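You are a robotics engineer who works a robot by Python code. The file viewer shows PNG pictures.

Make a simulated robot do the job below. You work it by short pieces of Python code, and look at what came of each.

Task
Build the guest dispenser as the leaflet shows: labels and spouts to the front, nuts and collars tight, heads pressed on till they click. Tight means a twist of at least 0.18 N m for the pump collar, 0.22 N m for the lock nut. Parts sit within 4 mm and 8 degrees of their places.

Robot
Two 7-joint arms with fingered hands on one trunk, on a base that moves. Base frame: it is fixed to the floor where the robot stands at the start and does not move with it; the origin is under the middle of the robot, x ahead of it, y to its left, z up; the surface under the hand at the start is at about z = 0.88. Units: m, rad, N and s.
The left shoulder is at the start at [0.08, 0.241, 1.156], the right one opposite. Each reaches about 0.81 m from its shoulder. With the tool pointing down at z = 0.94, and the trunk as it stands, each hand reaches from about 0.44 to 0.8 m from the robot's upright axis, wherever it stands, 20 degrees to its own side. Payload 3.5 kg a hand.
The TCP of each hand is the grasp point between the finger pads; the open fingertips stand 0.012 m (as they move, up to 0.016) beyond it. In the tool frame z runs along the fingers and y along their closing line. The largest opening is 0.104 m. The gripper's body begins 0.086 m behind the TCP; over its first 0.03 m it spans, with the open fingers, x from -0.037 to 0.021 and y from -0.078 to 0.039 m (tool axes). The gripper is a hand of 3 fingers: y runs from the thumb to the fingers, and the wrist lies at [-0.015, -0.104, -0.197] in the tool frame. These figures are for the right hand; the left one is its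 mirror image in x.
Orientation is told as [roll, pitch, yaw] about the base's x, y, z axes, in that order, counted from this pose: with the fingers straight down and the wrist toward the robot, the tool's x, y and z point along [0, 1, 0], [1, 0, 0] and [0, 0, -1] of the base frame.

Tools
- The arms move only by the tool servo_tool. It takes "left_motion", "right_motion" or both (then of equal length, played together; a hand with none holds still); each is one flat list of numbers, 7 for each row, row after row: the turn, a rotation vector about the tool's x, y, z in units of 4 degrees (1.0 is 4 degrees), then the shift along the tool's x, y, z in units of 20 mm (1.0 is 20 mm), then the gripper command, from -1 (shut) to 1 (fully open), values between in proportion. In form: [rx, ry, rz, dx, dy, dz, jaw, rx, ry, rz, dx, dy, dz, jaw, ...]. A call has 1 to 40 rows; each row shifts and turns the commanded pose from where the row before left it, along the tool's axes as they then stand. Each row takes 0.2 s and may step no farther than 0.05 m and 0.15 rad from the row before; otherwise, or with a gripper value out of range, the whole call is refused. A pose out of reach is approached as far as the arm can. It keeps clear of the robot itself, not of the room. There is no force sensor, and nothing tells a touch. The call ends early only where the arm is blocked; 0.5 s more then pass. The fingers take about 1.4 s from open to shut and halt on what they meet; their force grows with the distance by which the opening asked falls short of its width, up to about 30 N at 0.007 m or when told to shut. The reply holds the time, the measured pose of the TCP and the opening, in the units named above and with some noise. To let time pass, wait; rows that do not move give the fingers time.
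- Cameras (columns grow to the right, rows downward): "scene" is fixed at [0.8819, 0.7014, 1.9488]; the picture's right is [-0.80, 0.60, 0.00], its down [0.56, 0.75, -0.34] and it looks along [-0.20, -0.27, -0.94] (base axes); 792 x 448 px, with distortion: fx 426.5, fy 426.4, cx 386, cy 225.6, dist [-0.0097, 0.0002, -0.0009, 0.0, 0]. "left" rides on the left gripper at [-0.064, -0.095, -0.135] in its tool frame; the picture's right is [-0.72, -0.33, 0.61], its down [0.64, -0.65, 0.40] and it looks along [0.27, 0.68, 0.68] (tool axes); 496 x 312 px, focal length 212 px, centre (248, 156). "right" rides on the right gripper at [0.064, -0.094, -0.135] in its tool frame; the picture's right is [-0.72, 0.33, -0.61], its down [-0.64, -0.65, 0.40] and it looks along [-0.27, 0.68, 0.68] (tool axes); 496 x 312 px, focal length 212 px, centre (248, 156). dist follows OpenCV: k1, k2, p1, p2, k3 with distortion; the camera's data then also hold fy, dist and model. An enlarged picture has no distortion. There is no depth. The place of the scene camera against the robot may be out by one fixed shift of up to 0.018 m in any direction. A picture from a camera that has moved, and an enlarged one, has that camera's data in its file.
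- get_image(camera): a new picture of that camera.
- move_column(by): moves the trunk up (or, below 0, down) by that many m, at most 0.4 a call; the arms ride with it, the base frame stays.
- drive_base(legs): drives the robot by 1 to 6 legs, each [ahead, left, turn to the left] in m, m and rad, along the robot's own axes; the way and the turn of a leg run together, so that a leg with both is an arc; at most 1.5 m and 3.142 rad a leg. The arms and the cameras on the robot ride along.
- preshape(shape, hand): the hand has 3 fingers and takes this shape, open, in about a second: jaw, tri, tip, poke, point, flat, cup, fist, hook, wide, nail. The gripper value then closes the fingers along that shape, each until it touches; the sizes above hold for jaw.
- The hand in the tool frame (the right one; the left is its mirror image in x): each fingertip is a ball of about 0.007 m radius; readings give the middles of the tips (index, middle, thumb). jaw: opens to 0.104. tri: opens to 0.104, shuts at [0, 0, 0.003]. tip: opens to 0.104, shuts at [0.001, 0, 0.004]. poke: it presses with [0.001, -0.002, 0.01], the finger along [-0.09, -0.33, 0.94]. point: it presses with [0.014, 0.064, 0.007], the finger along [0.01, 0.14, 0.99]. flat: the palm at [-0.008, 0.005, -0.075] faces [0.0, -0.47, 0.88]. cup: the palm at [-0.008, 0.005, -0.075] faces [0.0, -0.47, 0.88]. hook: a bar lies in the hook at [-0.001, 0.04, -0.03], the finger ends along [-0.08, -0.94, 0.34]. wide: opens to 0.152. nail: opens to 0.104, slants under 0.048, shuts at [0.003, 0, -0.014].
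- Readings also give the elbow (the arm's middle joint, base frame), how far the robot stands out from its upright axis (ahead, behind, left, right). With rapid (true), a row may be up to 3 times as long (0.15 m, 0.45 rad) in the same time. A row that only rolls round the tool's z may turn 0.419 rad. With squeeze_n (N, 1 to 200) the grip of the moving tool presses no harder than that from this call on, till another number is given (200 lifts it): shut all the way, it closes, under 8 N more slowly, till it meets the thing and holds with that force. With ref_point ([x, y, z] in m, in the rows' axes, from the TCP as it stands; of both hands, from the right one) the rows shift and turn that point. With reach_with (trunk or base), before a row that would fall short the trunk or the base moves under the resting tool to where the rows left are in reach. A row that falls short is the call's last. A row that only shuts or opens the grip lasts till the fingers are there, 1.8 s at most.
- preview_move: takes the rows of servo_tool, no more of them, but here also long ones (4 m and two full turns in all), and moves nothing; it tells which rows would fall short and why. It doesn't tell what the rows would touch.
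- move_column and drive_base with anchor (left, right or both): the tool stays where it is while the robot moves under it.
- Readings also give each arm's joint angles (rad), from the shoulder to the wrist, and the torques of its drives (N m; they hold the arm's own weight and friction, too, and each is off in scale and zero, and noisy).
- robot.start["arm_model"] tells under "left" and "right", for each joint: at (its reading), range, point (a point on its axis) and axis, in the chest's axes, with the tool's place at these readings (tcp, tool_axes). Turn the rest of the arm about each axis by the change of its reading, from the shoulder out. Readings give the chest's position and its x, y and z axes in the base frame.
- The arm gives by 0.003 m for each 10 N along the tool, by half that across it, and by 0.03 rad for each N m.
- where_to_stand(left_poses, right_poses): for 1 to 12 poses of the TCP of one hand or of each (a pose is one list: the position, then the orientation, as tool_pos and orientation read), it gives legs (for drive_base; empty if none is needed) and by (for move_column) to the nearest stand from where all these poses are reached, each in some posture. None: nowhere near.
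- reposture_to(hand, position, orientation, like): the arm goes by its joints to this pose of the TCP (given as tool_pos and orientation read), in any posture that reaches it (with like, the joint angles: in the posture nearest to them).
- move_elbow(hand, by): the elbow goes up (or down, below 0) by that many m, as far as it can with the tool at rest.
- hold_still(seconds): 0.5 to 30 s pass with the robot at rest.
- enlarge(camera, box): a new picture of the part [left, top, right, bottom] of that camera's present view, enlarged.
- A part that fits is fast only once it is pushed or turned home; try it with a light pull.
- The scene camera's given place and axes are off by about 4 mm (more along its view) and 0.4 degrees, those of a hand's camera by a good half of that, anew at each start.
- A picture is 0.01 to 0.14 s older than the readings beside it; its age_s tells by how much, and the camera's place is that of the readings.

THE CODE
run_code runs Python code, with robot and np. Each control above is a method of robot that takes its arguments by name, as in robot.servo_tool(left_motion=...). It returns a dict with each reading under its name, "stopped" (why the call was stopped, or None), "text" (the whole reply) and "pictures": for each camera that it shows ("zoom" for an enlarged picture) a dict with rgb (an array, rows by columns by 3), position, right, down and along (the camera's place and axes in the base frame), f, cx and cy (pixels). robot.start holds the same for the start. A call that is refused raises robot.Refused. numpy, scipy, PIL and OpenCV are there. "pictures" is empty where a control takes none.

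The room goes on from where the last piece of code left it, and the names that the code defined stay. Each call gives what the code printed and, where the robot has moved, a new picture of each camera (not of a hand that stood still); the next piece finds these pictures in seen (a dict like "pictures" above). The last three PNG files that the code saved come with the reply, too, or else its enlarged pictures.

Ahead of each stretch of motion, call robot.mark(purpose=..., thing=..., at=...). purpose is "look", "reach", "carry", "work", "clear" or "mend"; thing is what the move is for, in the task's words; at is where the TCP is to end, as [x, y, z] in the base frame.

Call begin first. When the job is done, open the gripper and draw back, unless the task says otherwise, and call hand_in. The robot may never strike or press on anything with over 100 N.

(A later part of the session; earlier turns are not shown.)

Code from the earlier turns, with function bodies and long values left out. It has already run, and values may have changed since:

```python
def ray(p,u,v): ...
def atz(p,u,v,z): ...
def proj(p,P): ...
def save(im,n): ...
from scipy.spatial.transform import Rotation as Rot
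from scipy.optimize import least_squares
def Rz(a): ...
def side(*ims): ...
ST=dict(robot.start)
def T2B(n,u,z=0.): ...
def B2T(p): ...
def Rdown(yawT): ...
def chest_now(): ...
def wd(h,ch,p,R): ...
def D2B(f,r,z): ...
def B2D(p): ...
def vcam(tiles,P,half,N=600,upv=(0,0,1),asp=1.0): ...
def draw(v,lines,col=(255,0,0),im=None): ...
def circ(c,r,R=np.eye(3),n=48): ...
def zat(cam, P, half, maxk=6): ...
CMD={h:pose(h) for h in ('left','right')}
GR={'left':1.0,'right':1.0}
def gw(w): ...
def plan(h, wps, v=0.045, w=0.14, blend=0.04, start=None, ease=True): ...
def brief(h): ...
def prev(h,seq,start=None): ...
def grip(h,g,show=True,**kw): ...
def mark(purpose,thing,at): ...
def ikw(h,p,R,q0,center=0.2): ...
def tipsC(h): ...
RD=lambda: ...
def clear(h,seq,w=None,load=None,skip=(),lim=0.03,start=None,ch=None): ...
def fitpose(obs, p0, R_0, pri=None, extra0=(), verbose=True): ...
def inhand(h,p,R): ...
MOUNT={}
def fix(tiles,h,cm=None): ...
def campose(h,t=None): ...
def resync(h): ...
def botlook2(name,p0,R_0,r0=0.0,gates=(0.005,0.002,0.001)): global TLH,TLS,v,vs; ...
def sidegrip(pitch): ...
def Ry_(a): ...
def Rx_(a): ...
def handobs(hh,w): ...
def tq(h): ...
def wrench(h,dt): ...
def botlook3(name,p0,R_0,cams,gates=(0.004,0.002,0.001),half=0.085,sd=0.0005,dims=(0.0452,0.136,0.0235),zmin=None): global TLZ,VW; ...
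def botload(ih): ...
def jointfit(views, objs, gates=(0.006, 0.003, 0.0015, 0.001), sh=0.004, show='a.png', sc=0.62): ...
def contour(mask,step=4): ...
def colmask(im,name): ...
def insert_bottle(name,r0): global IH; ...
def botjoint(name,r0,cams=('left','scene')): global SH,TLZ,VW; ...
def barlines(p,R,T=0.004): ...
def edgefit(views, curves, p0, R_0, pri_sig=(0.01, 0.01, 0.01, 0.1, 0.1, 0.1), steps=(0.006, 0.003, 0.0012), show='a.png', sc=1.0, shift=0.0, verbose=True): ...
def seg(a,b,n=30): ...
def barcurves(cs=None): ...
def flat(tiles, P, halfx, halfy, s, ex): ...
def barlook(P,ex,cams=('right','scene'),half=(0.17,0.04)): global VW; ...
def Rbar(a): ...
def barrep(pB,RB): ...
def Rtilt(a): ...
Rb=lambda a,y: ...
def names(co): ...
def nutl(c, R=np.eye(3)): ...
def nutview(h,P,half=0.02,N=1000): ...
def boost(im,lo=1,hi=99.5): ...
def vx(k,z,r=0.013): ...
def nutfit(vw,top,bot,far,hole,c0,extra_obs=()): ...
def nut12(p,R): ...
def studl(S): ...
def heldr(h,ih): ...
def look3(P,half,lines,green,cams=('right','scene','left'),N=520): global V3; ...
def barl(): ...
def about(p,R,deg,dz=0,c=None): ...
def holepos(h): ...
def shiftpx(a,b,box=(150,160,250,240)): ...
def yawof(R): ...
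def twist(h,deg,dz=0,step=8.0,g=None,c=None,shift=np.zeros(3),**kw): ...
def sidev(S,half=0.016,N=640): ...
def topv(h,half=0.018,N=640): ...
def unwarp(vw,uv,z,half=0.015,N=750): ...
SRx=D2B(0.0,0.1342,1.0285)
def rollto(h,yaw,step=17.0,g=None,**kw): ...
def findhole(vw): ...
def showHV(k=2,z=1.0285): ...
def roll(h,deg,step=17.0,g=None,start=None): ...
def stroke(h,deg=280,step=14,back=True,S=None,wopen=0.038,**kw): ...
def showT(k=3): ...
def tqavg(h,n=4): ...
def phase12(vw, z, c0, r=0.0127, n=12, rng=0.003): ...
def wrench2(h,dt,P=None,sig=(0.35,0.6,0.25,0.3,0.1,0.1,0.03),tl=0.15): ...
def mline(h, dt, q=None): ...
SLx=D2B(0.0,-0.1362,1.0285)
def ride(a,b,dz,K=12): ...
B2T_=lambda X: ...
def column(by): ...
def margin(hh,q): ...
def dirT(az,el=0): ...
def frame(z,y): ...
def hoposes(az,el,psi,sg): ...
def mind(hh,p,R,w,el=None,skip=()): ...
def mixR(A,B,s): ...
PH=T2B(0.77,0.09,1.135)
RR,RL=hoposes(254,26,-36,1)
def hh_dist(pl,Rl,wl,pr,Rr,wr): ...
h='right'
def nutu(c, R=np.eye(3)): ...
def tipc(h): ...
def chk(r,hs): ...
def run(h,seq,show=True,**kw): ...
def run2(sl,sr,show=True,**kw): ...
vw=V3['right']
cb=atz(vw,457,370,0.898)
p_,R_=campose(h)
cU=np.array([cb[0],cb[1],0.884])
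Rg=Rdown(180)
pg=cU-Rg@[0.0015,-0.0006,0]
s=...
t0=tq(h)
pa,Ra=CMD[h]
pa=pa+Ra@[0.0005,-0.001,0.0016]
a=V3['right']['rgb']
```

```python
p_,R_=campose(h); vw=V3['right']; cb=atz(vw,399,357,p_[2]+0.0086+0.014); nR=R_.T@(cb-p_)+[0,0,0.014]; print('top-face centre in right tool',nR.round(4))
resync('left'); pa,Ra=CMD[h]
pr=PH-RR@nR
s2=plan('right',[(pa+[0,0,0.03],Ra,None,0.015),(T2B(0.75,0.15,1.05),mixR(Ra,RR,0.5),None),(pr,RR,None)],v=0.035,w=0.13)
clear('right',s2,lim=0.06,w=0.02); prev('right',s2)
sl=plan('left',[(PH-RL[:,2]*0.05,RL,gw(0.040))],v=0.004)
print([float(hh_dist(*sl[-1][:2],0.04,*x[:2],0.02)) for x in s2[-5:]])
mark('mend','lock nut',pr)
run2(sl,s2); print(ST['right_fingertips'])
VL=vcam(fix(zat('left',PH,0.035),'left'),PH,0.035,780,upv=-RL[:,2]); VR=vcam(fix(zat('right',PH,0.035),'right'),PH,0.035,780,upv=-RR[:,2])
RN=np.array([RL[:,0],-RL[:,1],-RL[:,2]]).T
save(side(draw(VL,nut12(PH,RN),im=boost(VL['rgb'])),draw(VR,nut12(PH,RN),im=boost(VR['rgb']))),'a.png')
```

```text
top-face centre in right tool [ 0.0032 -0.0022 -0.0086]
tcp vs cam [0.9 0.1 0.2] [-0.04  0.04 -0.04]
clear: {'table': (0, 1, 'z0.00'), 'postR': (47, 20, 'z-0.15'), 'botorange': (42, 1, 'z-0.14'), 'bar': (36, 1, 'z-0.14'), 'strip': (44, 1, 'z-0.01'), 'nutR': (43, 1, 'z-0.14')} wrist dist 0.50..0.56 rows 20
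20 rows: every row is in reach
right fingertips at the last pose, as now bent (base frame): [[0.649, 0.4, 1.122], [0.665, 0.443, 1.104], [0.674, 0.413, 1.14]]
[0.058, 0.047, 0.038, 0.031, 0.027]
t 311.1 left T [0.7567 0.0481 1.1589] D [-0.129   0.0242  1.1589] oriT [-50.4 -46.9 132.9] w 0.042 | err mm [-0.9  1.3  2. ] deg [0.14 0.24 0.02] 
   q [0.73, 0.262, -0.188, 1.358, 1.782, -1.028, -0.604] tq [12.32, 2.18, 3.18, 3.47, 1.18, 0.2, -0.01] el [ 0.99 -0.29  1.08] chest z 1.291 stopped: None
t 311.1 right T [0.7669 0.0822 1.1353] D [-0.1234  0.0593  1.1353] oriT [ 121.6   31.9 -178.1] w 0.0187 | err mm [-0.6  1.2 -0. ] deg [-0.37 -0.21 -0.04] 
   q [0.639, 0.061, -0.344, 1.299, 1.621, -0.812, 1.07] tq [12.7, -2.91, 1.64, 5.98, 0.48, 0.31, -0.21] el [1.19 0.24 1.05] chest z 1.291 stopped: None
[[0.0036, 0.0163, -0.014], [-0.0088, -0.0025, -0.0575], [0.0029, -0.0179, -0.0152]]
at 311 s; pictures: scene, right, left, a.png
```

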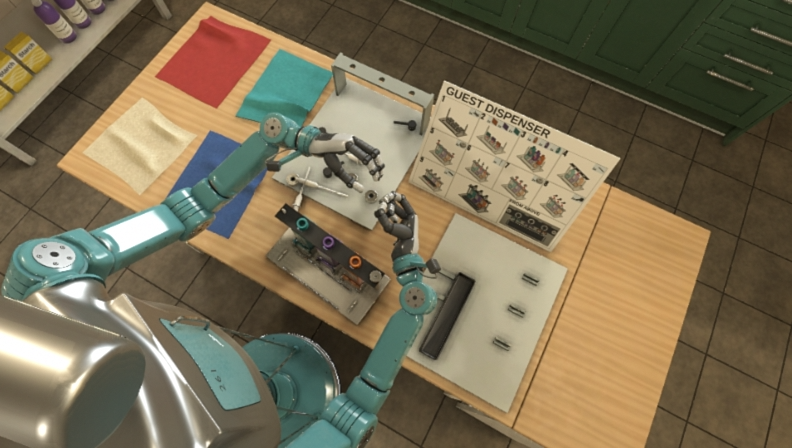

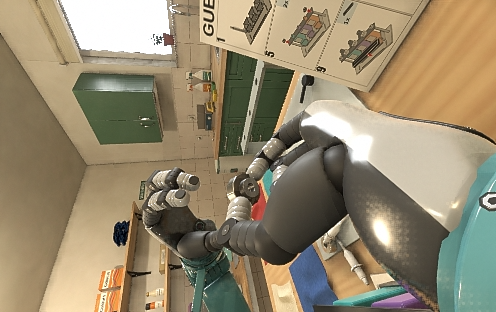

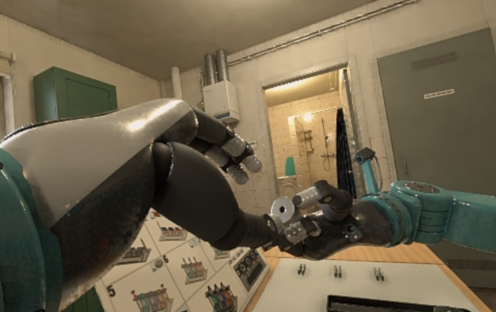

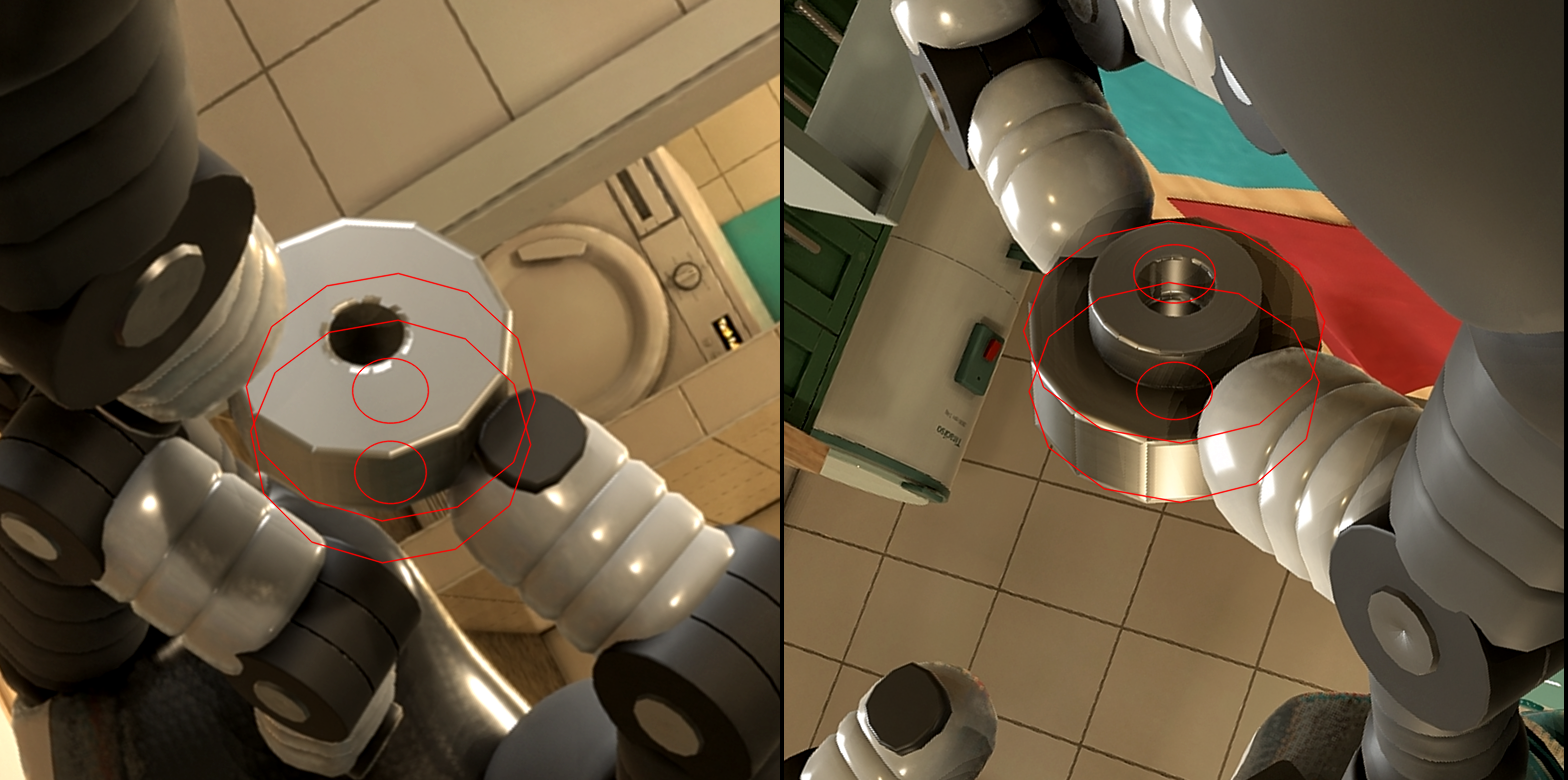

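```python
def nutfit2(hh,vw,top,bot,far,hole,c0,Rn):
    # general orientation; Rn z = nut's up axis guess
    def onpl(uv):
        o=vw['position']; d=ray(vw,*uv); d=d[1] if isinstance(d,tuple) else d; return o+d*((c0-o)@Rn[:,2])/(d@Rn[:,2])
    k0=list(top)[0]; d=Rn.T@(onpl(top[k0])-onpl(hole)); Ri=Rn@Rz(np.degrees(np.arctan2(d[1],d[0]))-30*k0)
    obs=[(vw,vx(k,-0.0005),uv) for k,uv in top.items()]+[(vw,vx(k,-0.0088),uv) for k,uv in bot.items()]+[(vw,vx(k,-0.0002,0.0128),uv) for k,uv in far.items()]+[(vw,np.zeros(3),hole)]
    p,R,e=fitpose(obs,onpl(hole),Ri)
    pc,Rc=CMD[hh]; print('in tool: centre',(Rc.T@(p-pc)*1000).round(2),'axis',(Rc.T@R[:,2]).round(3),'vertex0 angle',np.degrees(np.arctan2(*(Rc.T@R[:,0])[[1,0]])).round(1))
    return p,R
pN,RN2=nutfit2('left',VL,{0:(312,451),1:(394,455),2:(473,423)},{0:(313,492)},{4:(512,315),5:(479,259),6:(416,223),7:(343,218)},(367,333),PH,RN)
print('vs PH in left tool',(RL.T@(pN-PH)*1000).round(1))
save(side(draw(VL,nut12(pN,RN2),im=boost(VL['rgb'])),draw(VR,nut12(pN,RN2)+[circ(t,0.007,RL) for t in tipsC('left')],im=boost(VR['rgb']))),'a.png')
print('left reading - cmd',(RL.T@(campose('left')[0]-CMD['left'][0])*1000).round(1),'right',(RL.T@(campose('right')[0]-CMD['right'][0])*1000).round(1))
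```

```text
fit mm [4.05 1.81 7.71] deg [-1.23 -4.6   1.46] extra [] sd [1.16 0.45 2.  ] [1.34 1.24 0.49] res [ 1.4 -1.5  0.4 -0.2 -2.4  1.8  0.2  2.6 -0.3 -0.8 -0.4 -0.2  0.3  0.3
  0.3 -0.4  0.5 -1.6]
in tool: centre [ 2.46  0.34 42.29] axis [-0.003  0.083 -0.997] vertex0 angle -103.5
vs PH in left tool [ 2.5  0.3 -7.7]
left reading - cmd [0.3 0.7 1.4] right [-0.7  1.4  2.6]
at 311 s; pictures: a.png
```

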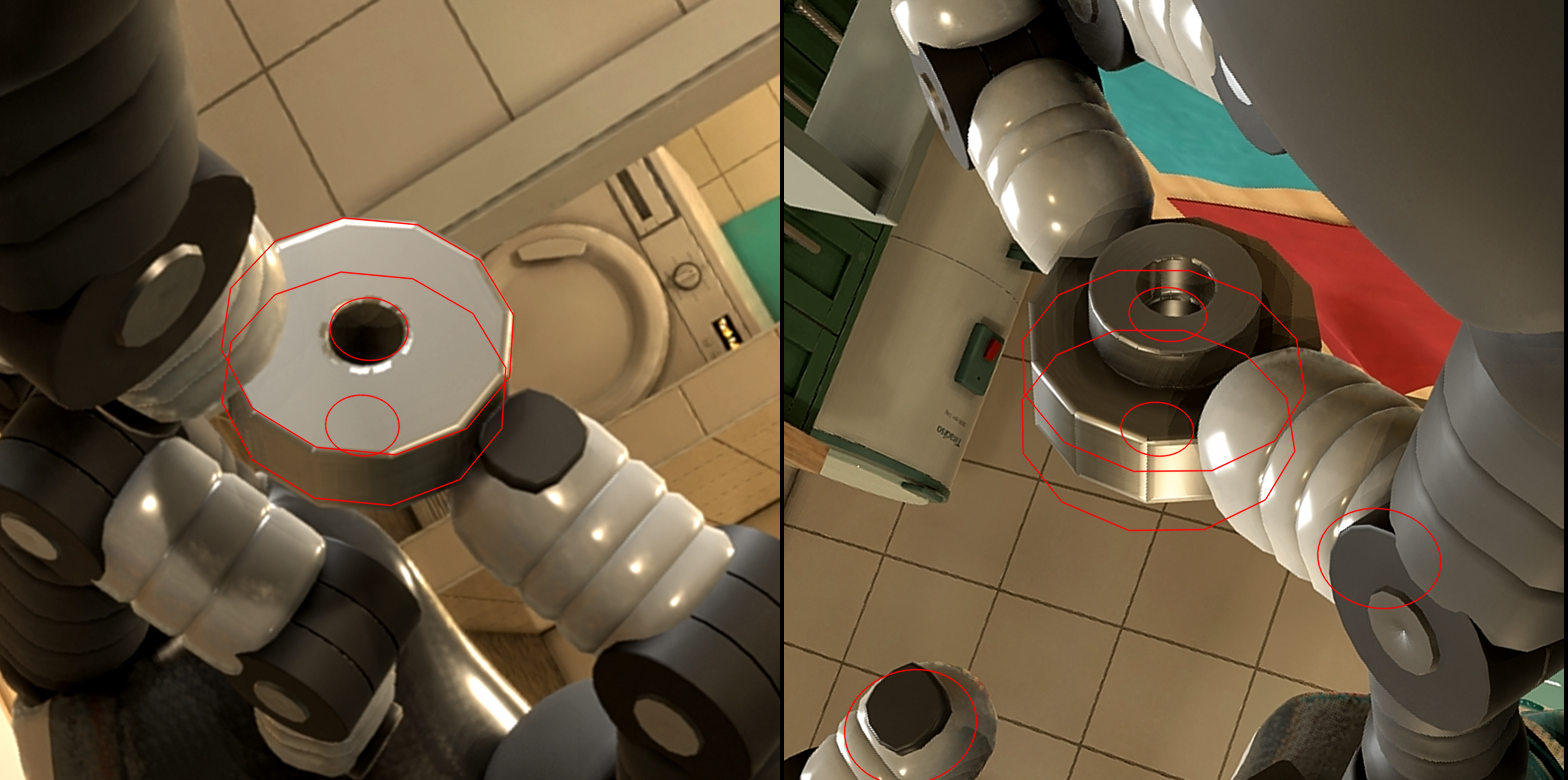

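```python
pl,Rl=CMD['left']
Rl2=Rl@Rot.from_rotvec([0.04,0,0]).as_matrix(); print((Rl2.T@RN2[:,2]).round(3))
pN1=pl+Rl@np.array([0.002,0.001,0.044])
p1=pN1-Rl2@np.array([0,0.0005,0.010])
mark('mend','lock nut',p1)
run('left',plan('left',[(p1,Rl2,gw(0.038),0.01)])); print(ST['left_fingertips'])
VL=vcam(fix(zat('left',pN1,0.035),'left'),pN1,0.035,780,upv=-RL[:,2]); VR=vcam(fix(zat('right',PH,0.04),'right'),PH,0.04,780,upv=-RR[:,2])
tl_=[circ(t,0.007,RL) for t in tipsC('left')]
save(side(draw(VL,tl_,im=boost(VL['rgb'])),draw(VR,tl_,im=boost(VR['rgb']))),'a.png')
```

```text
[-0.003  0.043 -0.999]
t 312.3 left T [0.7643 0.0767 1.1426] D [-0.1252  0.0535  1.1426] oriT [-48.8 -45.3 130.5] w 0.0386 | err mm [0.4 0.1 1. ] deg [ 0.22  0.08 -0.08] 
   q [0.75, 0.213, -0.237, 1.304, 1.742, -1.012, -0.621] tq [12.84, 0.8, 2.94, 3.45, 1.06, 0.19, 0.01] el [ 0.98 -0.27  1.08] chest z 1.291 stopped: None
[[-0.0086, 0.026, 0.0041], [0.0091, 0.0254, 0.004], [0.0003, -0.0268, 0.0027]]
at 312 s; pictures: scene, left, a.png
```

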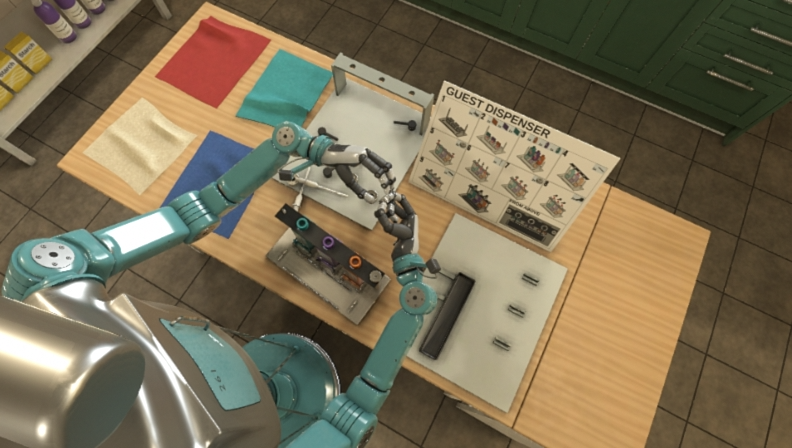

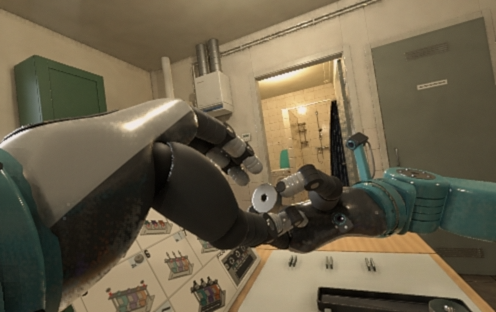

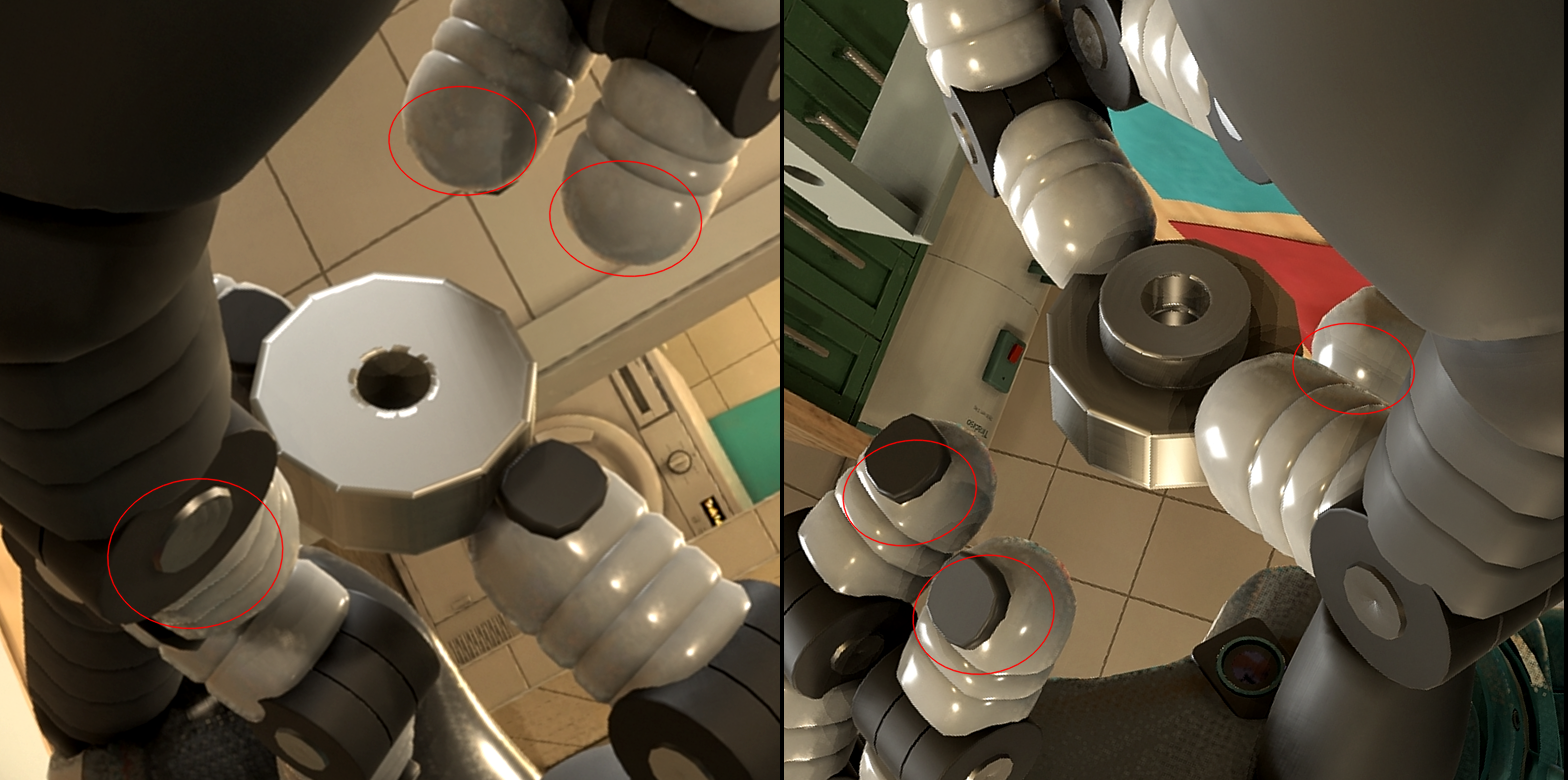

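```python
pts=[(340,491),(415,494),(488,468),(528,420),(535,358),(500,308),(440,275),(368,273),(308,297),(265,341),(252,400),(281,457)]
pN,RN2=nutfit2('left',VL,{k:pts[k] for k in (0,1,2,3,10,11)},{0:(345,549),1:(415,553)},{k:pts[k] for k in (4,5,6,7,8,9)},(394,379),pN1,RN)
pl,Rl=CMD['left']; tp=np.array(ST['left_fingertips'])
def res_(x):
    e=x[:3]; dl=x[3]; o=[]
    # right view: left tips
    for t,uv,w_ in ((tp[1],(930-784,480),1),(tp[0],(1005-784,605),1),(tp[2],(1372-784,345),0.4)):
        o+=list((proj(VR,(pl+e+Rl@t)[None])[0]-uv)*0.105/0.7*w_)
    # left view: nut (true place PH) seen from the true left pose, camera bias 1 mm to the right
    q=PH-e+VL['right']*0.001; d=q-pN; ax=VL['along']
    o+=[d@VL['right']/0.0004,d@VL['down']/0.0005,d@ax/0.0025]
    return np.r_[o,e/0.004,dl]
s_=least_squares(res_,np.zeros(4),x_scale=0.001); e=s_.x[:3]; print('res',s_.fun.round(1)); nL=Rl.T@(PH-e-pl); print('nut top in left tool',(nL*1000).round(1))
```

```text
fit mm [-0.01 -0.1   0.22] deg [ 2.27 -1.6   0.53] extra [] sd [0.66 0.26 1.  ] [0.89 0.89 0.45] res [-0.   0.2  0.8  1.  -0.2  0.6  0.8 -0.3 -0.7  0.4 -0.9 -0.4 -0.3 -1.5
  1.4 -1.  -0.9  0.2  0.1  0.1  0.6  1.   1.2  0.2 -0.6 -0.1 -0.9  0.3
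 -0.4 -0.7]
in tool: centre [0.5  1.69 9.73] axis [ 0.045 -0.022 -0.999] vertex0 angle -103.9
res [ 0.1 -0.6  0.5 -0.6  0.8  0.3 -0.6  1.   0.3  0.7  1.4 -0.4  0. ]
nut top in left tool [ 1.5  1.  10.6]
at 312 s; pictures: none, as the robot has not moved
```

```python
p1=pl+Rl@np.array([0.001,0.0018,0.0148])
mark('mend','lock nut',p1)
run('left',plan('left',[(p1,Rl,gw(0.034),0.006)]))
def hov():
    global VL,VR
    P=CMD['left'][0]+CMD['left'][1]@[0,0,-0.003]
    VL=vcam(fix(zat('left',P,0.03),'left'),P,0.03,780,upv=-CMD['left'][1][:,2]); VR=vcam(fix(zat('right',PH,0.035),'right'),PH,0.035,780,upv=-RR[:,2])
    Rn=CMD['left'][1]@np.diag([1,-1,-1.])
    save(side(draw(VL,[circ(t,0.007,Rn) for t in tipsC('left')]+nutl(CMD['left'][0]+CMD['left'][1]@[0,-0.0005,-0.0045],Rn)[:2],im=boost(VL['rgb'])),boost(VR['rgb'])),'a.png')
hov()
```

```text
t 313.4 left T [0.7664 0.0893 1.1358] D [-0.1249  0.0664  1.1358] oriT [-48.8 -45.3 130.6] w 0.0345 | err mm [ 0.2 -0.6  0.3] deg [0.22 0.08 0.04] 
   q [0.759, 0.211, -0.284, 1.288, 1.763, -0.97, -0.641] tq [13.03, 0.08, 3.08, 3.62, 1.17, 0.14, -0.01] el [ 0.99 -0.27  1.08] chest z 1.2908 stopped: None
at 313 s; pictures: scene, left, a.png
```

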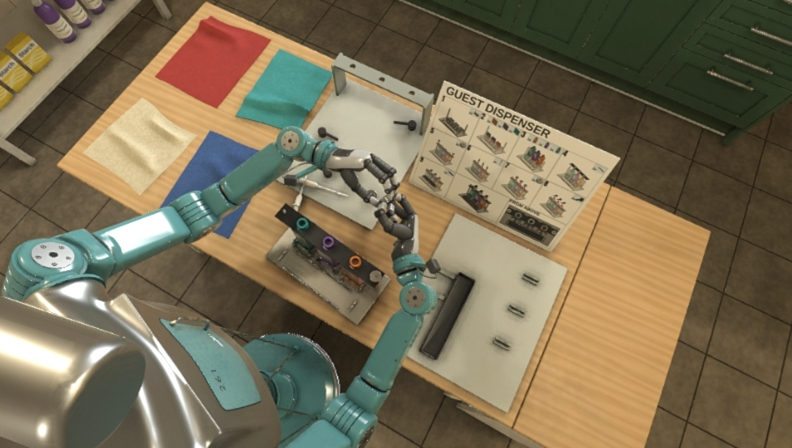

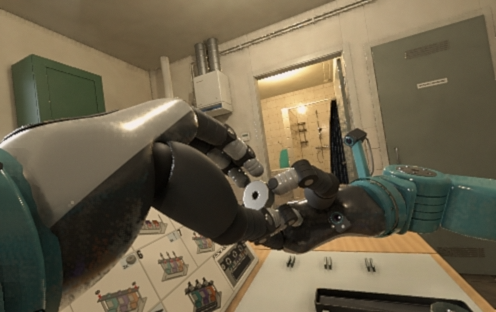

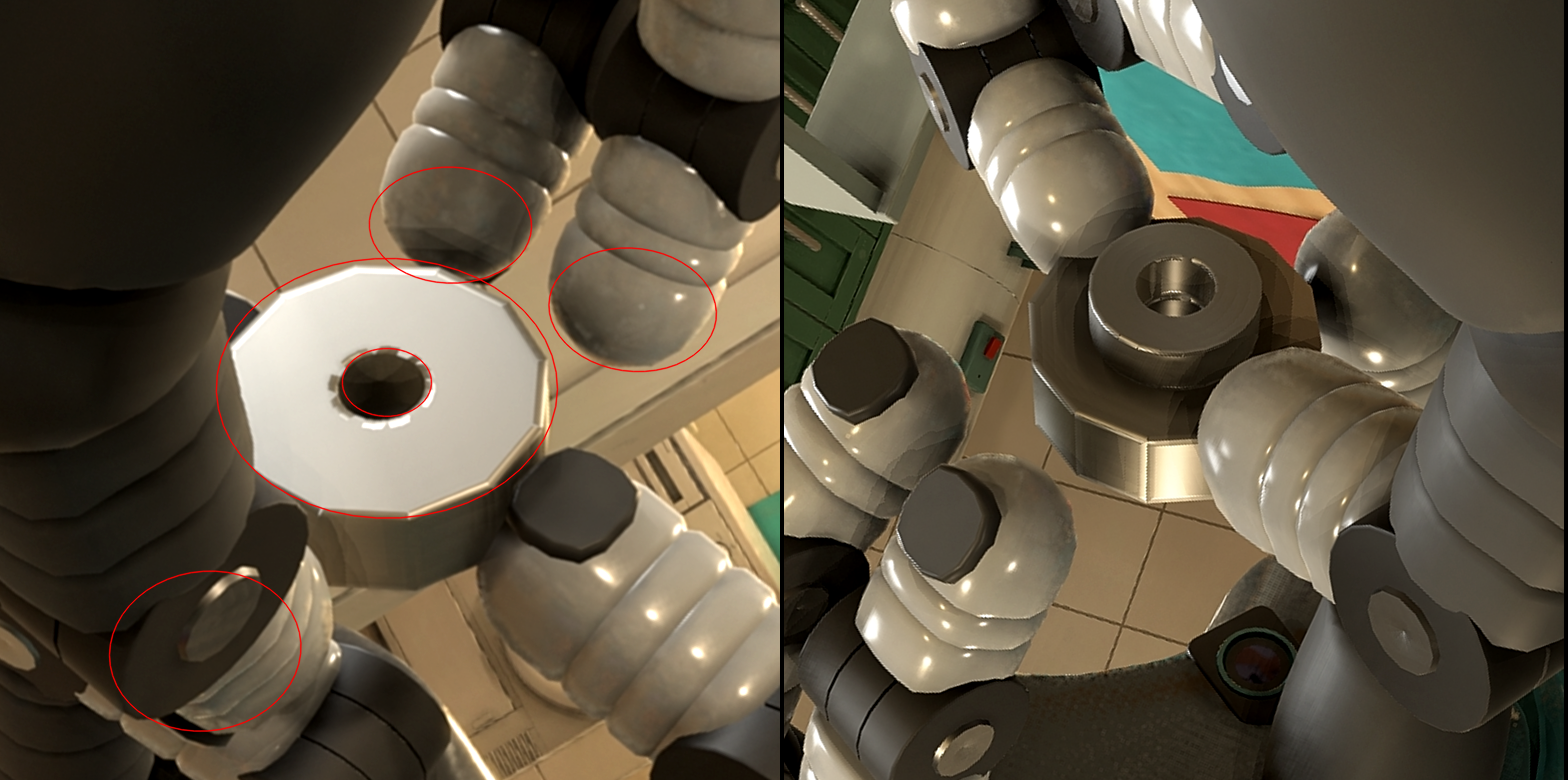

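```python
mark('mend','lock nut',CMD['left'][0])
pl,Rl=CMD['left']; pl=pl+Rl@np.array([0.0005,-0.0003,0])
run('left',[(pl,Rl,gw(0.027)),(pl,Rl,gw(0.022)),(pl,Rl,gw(0.0172))],squeeze_n=16); print(ST['left_fingertips'],ST['right_fingertips'],ST['right_grip_width'])
hov()
```

```text
t 315.1 left T [0.7662 0.0907 1.1346] D [-0.1252  0.0677  1.1346] oriT [-48.8 -45.3 130.5] w 0.0233 | err mm [ 0.3  0.9 -0.4] deg [ 0.22  0.08 -0.08] 
   q [0.759, 0.209, -0.284, 1.281, 1.765, -0.972, -0.646] tq [13.59, 1.02, 3.87, 4.02, 1.43, 0.45, 0.08] el [ 0.99 -0.27  1.08] chest z 1.2908 stopped: None
[[-0.0087, 0.0173, 0.0032], [0.0087, 0.0154, 0.0019], [0.0001, -0.0162, 0.0023]] [[0.0036, 0.0163, -0.014], [-0.0088, -0.0025, -0.0575], [0.0029, -0.0179, -0.0152]] 0.0186
at 315 s; pictures: scene, left, a.png
```

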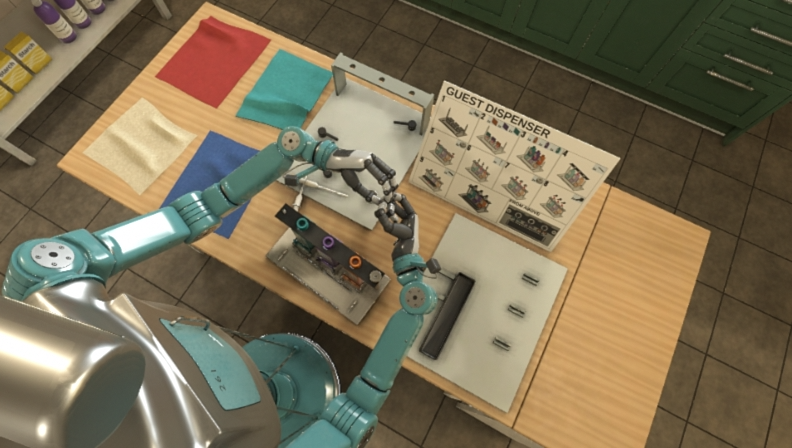

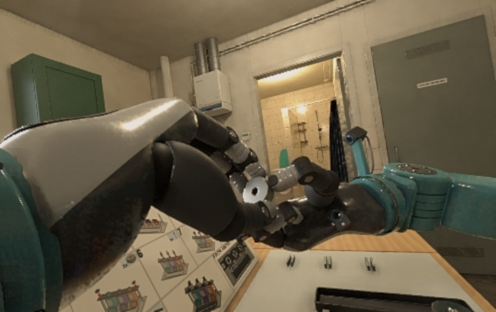

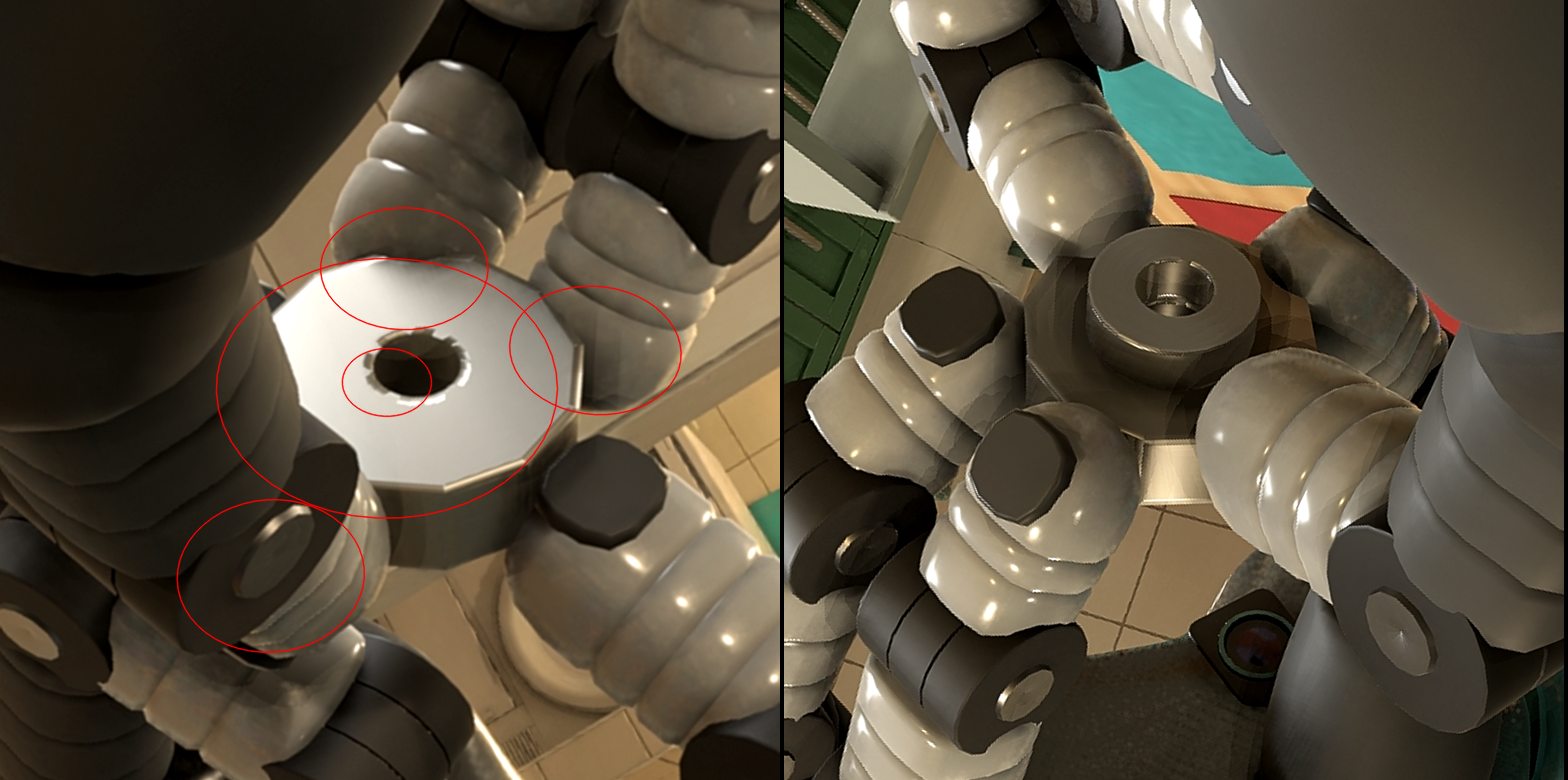

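```python
mark('mend','lock nut',CMD['right'][0]-RR[:,2]*0.04)
run('right',[(*CMD['right'],gw(0.036))],show=False); brief('left'); print(ST['left_fingertips'])
hov()
Rpk=Rdown(258)@Rx_(62) if (Rdown(258)@Rx_(62))[2,1]>0 else Rdown(258)@Rx_(-62)
ppk=D2B(0.19,0.20,1.075); print(Rpk.round(2))
pr_,_=CMD['right']
sr=plan('right',[(pr_-RR[:,2]*0.05,RR,None,0.02),(T2B(0.88,0.24,1.14),mixR(RR,Rpk,0.4),None),(ppk,Rpk,None)])
clear('right',sr,lim=0.06); prev('right',sr)
cp=ppk+Rpk@MOUNT['right'][0]; ax=Rpk@MOUNT['right'][1]; print(B2D(cp))
for P in (SLx,D2B(0,0,1.03),SRx,D2B(0,-0.078,1.15)):
    d=ax.T@(P-cp); print((np.array([248,156])+212*d[:2]/d[2]).round())
```

```text
t 316.4 left T [0.7658 0.0909 1.1351] D [-0.1256  0.0678  1.1351] oriT [-48.8 -45.3 130.6] w 0.0206 | err mm [-0.   1.1  0.1] deg [0.22 0.08 0.04] 
   q [0.761, 0.209, -0.284, 1.281, 1.765, -0.972, -0.646] tq [12.47, 0.24, 3.47, 3.84, 1.23, 0.21, 0.04] el [ 0.99 -0.27  1.08] chest z 1.2908 stopped: None
[[-0.0083, 0.0164, 0.0037], [0.009, 0.0166, 0.0026], [0.0001, -0.0162, 0.0023]]
[[ 0.98  0.1   0.19]
 [ 0.22 -0.46 -0.86]
 [ 0.    0.88 -0.47]]
clear: {'postR': (48, 1, 'z-0.14'), 'bar': (55, 1, 'z-0.14'), 'nutR': (47, 1, 'z-0.14')} wrist dist 0.39..0.51 rows 21
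21 rows: every row is in reach
right fingertips at the last pose, as now bent (base frame): [[0.924, 0.619, 1.102], [0.904, 0.661, 1.093], [0.919, 0.644, 1.058]]
[0.26671772 0.35835278 1.05508095]
[227. 233.]
[253. 256.]
[299. 299.]
[267. 197.]
at 316 s; pictures: scene, right, a.png
```

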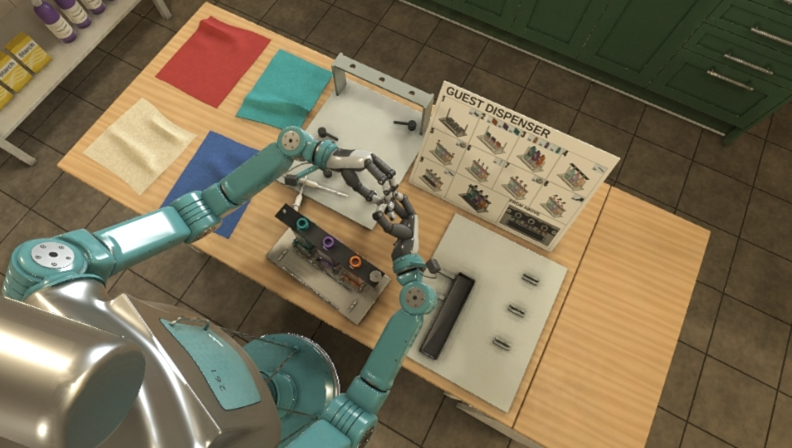

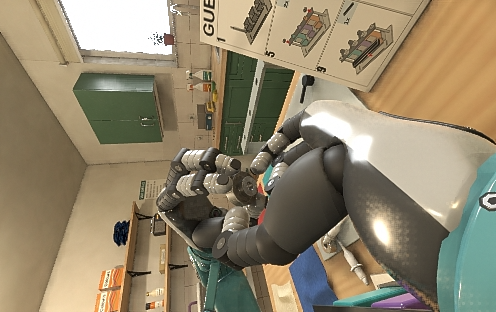

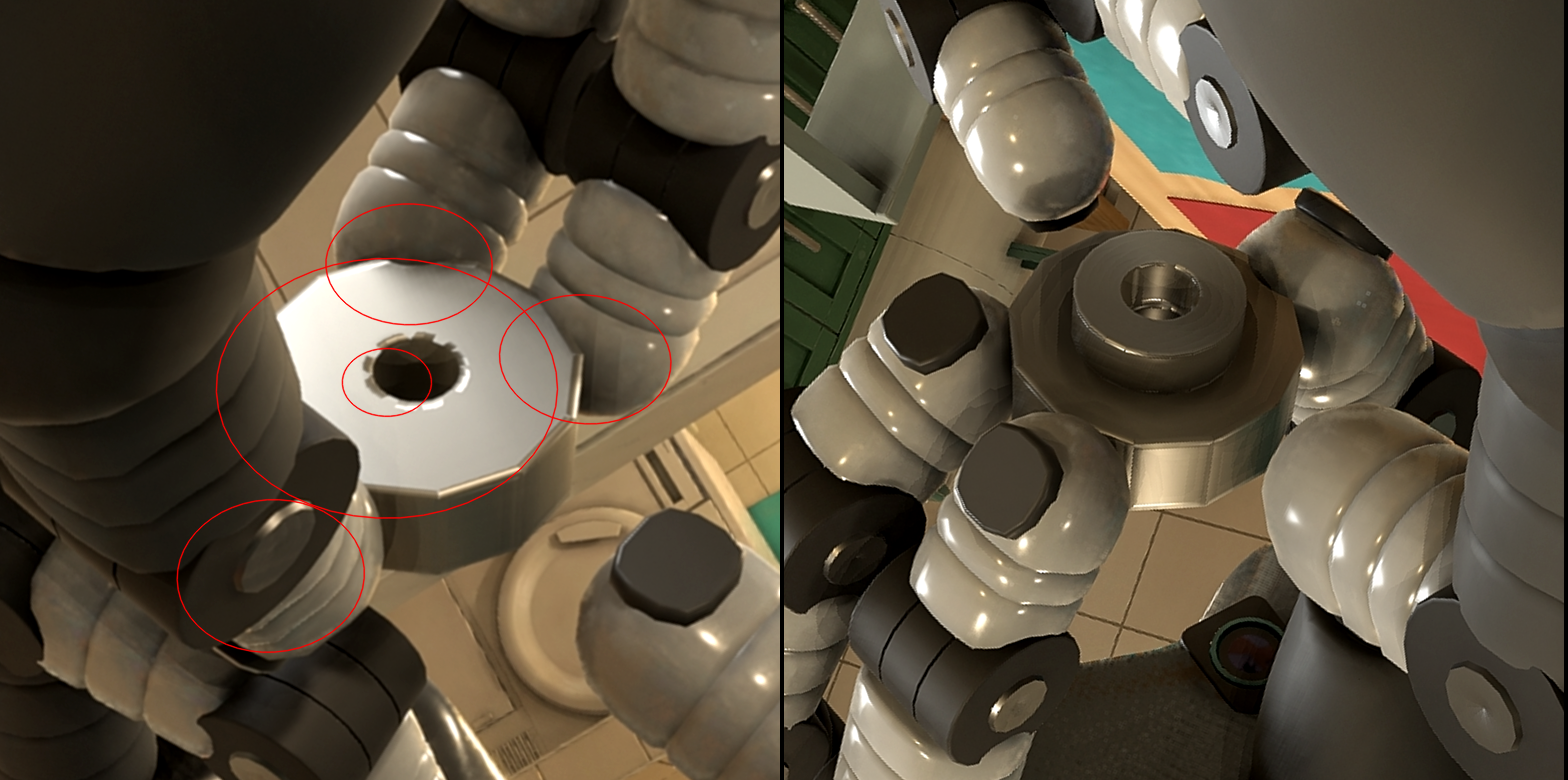

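```python
sgn=1 if (Rdown(258)@Rx_(62))[2,1]>0 else -1
def Rpitch(yaw,t): return Rdown(yaw)@Rx_(sgn*t)
for yaw,t,pp in ((215,68,D2B(0.17,0.24,1.085)),(225,68,D2B(0.16,0.23,1.085)),(232,70,D2B(0.16,0.22,1.085)),(220,60,D2B(0.17,0.22,1.06))):
    R=Rpitch(yaw,t); cp=pp+R@MOUNT['right'][0]; ax=R@MOUNT['right'][1]; o=[]
    for P in (SLx,D2B(0,0,1.03),D2B(0,0.078,1.03),SRx,D2B(0,-0.078,1.15),D2B(0,0.078,1.15)):
        d=ax.T@(P-cp); o.append((np.array([248,156])+212*d[:2]/d[2]).round().tolist())
    q,e,el=ikw('right',pp,R,np.array(ST['right_joint angles']))
    print(yaw,t,B2D(cp).round(2),o,round(e,3),q.round(2),el.round(2),round(wd('right',chest_now(),pp,R),2))
```

```text
215 68 [0.33 0.3  1.05] [[94.0, 167.0], [135.0, 196.0], [163.0, 217.0], [187.0, 236.0], [153.0, 135.0], [206.0, 163.0]] 0.0 [-0.36  0.17  0.47  2.19  2.08 -1.17 -1.37] [1.47 0.2  1.01] 0.32
225 68 [0.31 0.32 1.05] [[122.0, 186.0], [157.0, 211.0], [184.0, 231.0], [206.0, 250.0], [175.0, 152.0], [225.0, 175.0]] 0.0 [-0.23  0.25  0.39  2.08  2.12 -1.27 -1.33] [1.45 0.23 1.01] 0.34
232 70 [0.3  0.32 1.04] [[139.0, 205.0], [172.0, 228.0], [198.0, 248.0], [221.0, 266.0], [188.0, 169.0], [237.0, 188.0]] 0.0 [-0.16  0.28  0.33  2.    2.17 -1.35 -1.34] [1.43 0.24 1.  ] 0.36
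220 60 [0.33 0.3  1.05] [[140.0, 153.0], [176.0, 181.0], [201.0, 202.0], [223.0, 220.0], [191.0, 123.0], [241.0, 150.0]] 0.0 [-0.36  0.28  0.37  2.2   1.99 -1.14 -1.32] [1.48 0.23 1.02] 0.31
at 316 s; pictures: none, as the robot has not moved
```

```python
brief('left'); brief('right'); print(GR)
Rn=CMD['left'][1]@np.diag([1,-1,-1.]); P0_=CMD['left'][0]+CMD['left'][1]@[0,0,-0.0045]
pN,RN2=nutfit2('left',VL,{0:(443,497),1:(521,469),2:(580,417)},{0:(440,572)},{3:(580,352)},(417,369),P0_,Rn)
save(draw(VL,nut12(pN,RN2),im=boost(VL['rgb'])),'a.png')
Rpk=Rpitch(225,68); ppk=D2B(0.16,0.23,1.085); pr_,_=CMD['right']; pl,Rl=CMD['left']
sr=plan('right',[(pr_-RR[:,2]*0.04,RR,None,0.02),(T2B(0.88,0.25,1.14),mixR(RR,Rpk,0.4),None),(ppk,Rpk,None)])
clear('right',sr,lim=0.06); prev('right',sr)
Rs=Rdown(218); pt=SLx+[0,0,0.0095+0.008]
sl=plan('left',[(pl-Rl[:,2]*0.04,Rl,None,0.015),(T2B(0.81,-0.06,1.11),Rdown(165),None),(pt+[0,0,0.025],Rdown(212),None),(pt,Rs,None,0.012)],v=0.035,w=0.13)
clear('left',sl,lim=0.05,w=0.02,load=np.array([[0,0,0.0,0.013]])); prev('left',sl)
print([float(hh_dist(*sl[min(i,len(sl)-1)][:2],0.02,*sr[min(i,len(sr)-1)][:2],0.036)) for i in range(max(len(sl),len(sr)))])
```

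```text
t 316.4 left T [0.7658 0.0909 1.1351] D [-0.1256  0.0678  1.1351] oriT [-48.8 -45.3 130.6] w 0.0206 | err mm [-0.   1.1  0.1] deg [0.22 0.08 0.04] 
   q [0.761, 0.209, -0.284, 1.281, 1.765, -0.972, -0.646] tq [12.47, 0.24, 3.47, 3.84, 1.23, 0.21, 0.04] el [ 0.99 -0.27  1.08] chest z 1.2908 stopped: None
t 316.4 right T [0.7672 0.0819 1.1351] D [-0.1231  0.0591  1.1351] oriT [ 121.4   31.8 -178.2] w 0.0361 | err mm [-0.3  1.  -0.2] deg [-0.24 -0.02  0.02] 
   q [0.639, 0.059, -0.344, 1.299, 1.62, -0.813, 1.068] tq [12.53, -3.09, 1.43, 6.11, 0.37, 0.29, -0.14] el [1.19 0.24 1.05] chest z 1.2908 stopped: None
{'left': -0.6692307692307693, 'right': -0.3076923076923077}
fit mm [ 0.32 -0.12  0.48] deg [ 0.52 -5.19 -0.9 ] extra [] sd [1.56 0.39 1.94] [1.68 1.81 1.07] res [-0.7 -0.1  1.2  0.2 -0.9  0.   0.4 -0.1  0.3  0.2 -0.3 -0.2]
in tool: centre [-1.39  1.52 -4.98] axis [ 0.066  0.062 -0.996] vertex0 angle -130.6
clear: {'postR': (48, 1, 'z-0.14'), 'bar': (55, 1, 'z-0.14'), 'nutR': (47, 1, 'z-0.15')} wrist dist 0.34..0.50 rows 21
21 rows: every row is in reach
right fingertips at the last pose, as now bent (base frame): [[0.888, 0.641, 1.112], [0.893, 0.686, 1.098], [0.895, 0.66, 1.065]]
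clear: {'postL': (-2, 24, 'load'), 'botteal': (30, 24, 'z0.00'), 'bar': (22, 24, 'load')} wrist dist 0.32..0.50 rows 24
24 rows: every row is in reach
left fingertips at the last pose, as now bent (base frame): [[0.823, 0.231, 1.042], [0.839, 0.224, 1.043], [0.846, 0.256, 1.044]]
[0.007, 0.029, 0.054, 0.076, 0.1, 0.128, 0.157, 0.188, 0.218, 0.241, 0.258, 0.272, 0.273, 0.258, 0.246, 0.242, 0.241, 0.242, 0.247, 0.254, 0.258, 0.258, 0.256, 0.255]
at 316 s; pictures: scene, a.png
```

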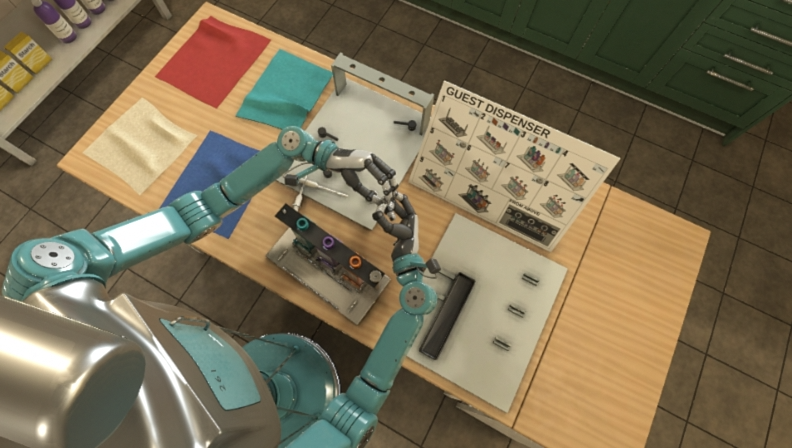

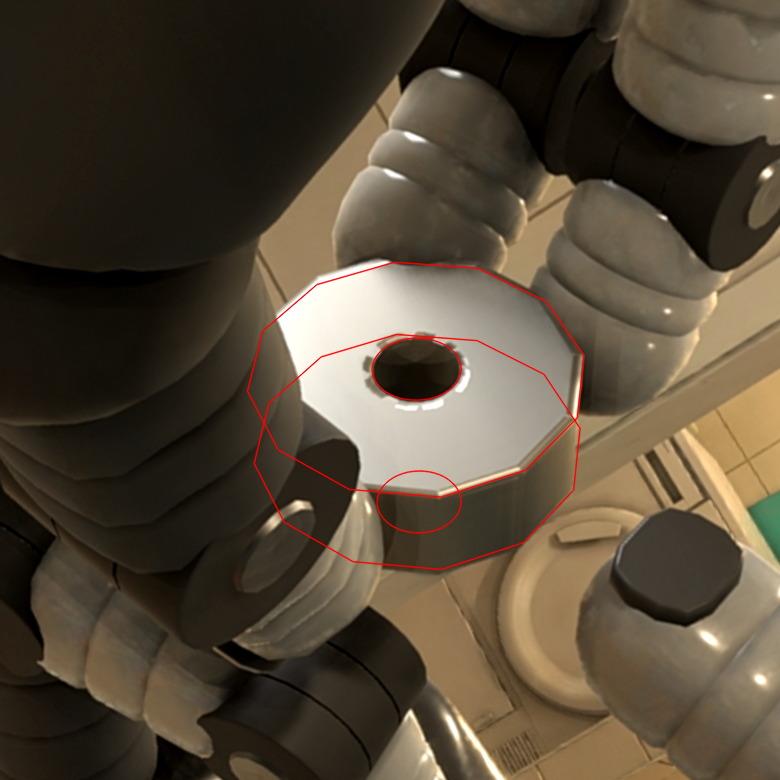

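```python
h='left'
IH=inhand('left',pN,RN2); bo=IH[0]-IH[1][:,2]*0.0145
Rs=Rdown(218); Rs=Rot.from_rotvec(np.cross(Rs@IH[1][:,2],[0,0,1])*0.6).as_matrix()@Rs
pt=SLx+[0,0,0.007]-Rs@bo
sl=plan('left',[(pl-Rl[:,2]*0.04,Rl,None,0.015),(T2B(0.81,-0.06,1.11),Rdown(165),None),(pt+[0,0,0.025],Rdown(212),None),(pt,Rs,None,0.012)],v=0.035,w=0.13)
mark('carry','lock nut',pt)
run2(sl,sr); print(ST['left_fingertips'])
look3(SLx+[0,0,0.006],0.026,lambda:nut12(*heldr(h,IH)),studl(SLx),cams=('left','scene','right'))
p_,R_=heldr(h,IH); print(B2D(p_).round(4),B2D(p_-R_[:,2]*0.0145).round(4))
for c in V3: print(c,(RD().T@V3[c]['right']).round(2),(RD().T@V3[c]['along']).round(2))
```

```text
t 321.7 left T [ 0.8673 -0.1275  1.0445] D [ 0.0037 -0.1354  1.0445] oriT [   2.3   -2.1 -142.2] w 0.0205 | err mm [ 1.8  1.3 -0.5] deg [ 0.04 -0.1  -0.2 ] 
   q [1.621, 0.597, -1.749, 2.128, 1.086, -1.995, 2.468] tq [10.86, 0.4, 7.1, 0.03, -0.61, -0.33, -0.01] el [ 0.91 -0.34  1.28] chest z 1.2939 stopped: None
t 321.7 right T [1.0707 0.2139 1.0829] D [0.1605 0.2299 1.0829] oriT [   0.2  -68.2 -135.2] w 0.0361 | err mm [ 0.5 -0.2 -2.1] deg [-0.2  -0.02  0.02] 
   q [-0.227, 0.234, 0.398, 2.068, 2.108, -1.29, -1.339] tq [2.36, 4.01, 1.05, 5.0, 0.53, 0.23, 0.0] el [1.44 0.22 1.01] chest z 1.2939 stopped: None
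[[-0.0083, 0.0164, 0.0037], [0.009, 0.0166, 0.0026], [0.0001, -0.0162, 0.0023]]
[ 0.0016 -0.1353  1.0488] [ 0.0016 -0.1347  1.0343]
left [-0.98  0.21  0.  ] [-0.14 -0.64 -0.75]
scene [ 0.    0.91 -0.41] [-0.16 -0.41 -0.9 ]
right [-0.83  0.56  0.  ] [-0.56 -0.83 -0.02]
at 322 s; pictures: scene, right, left, a.png
```

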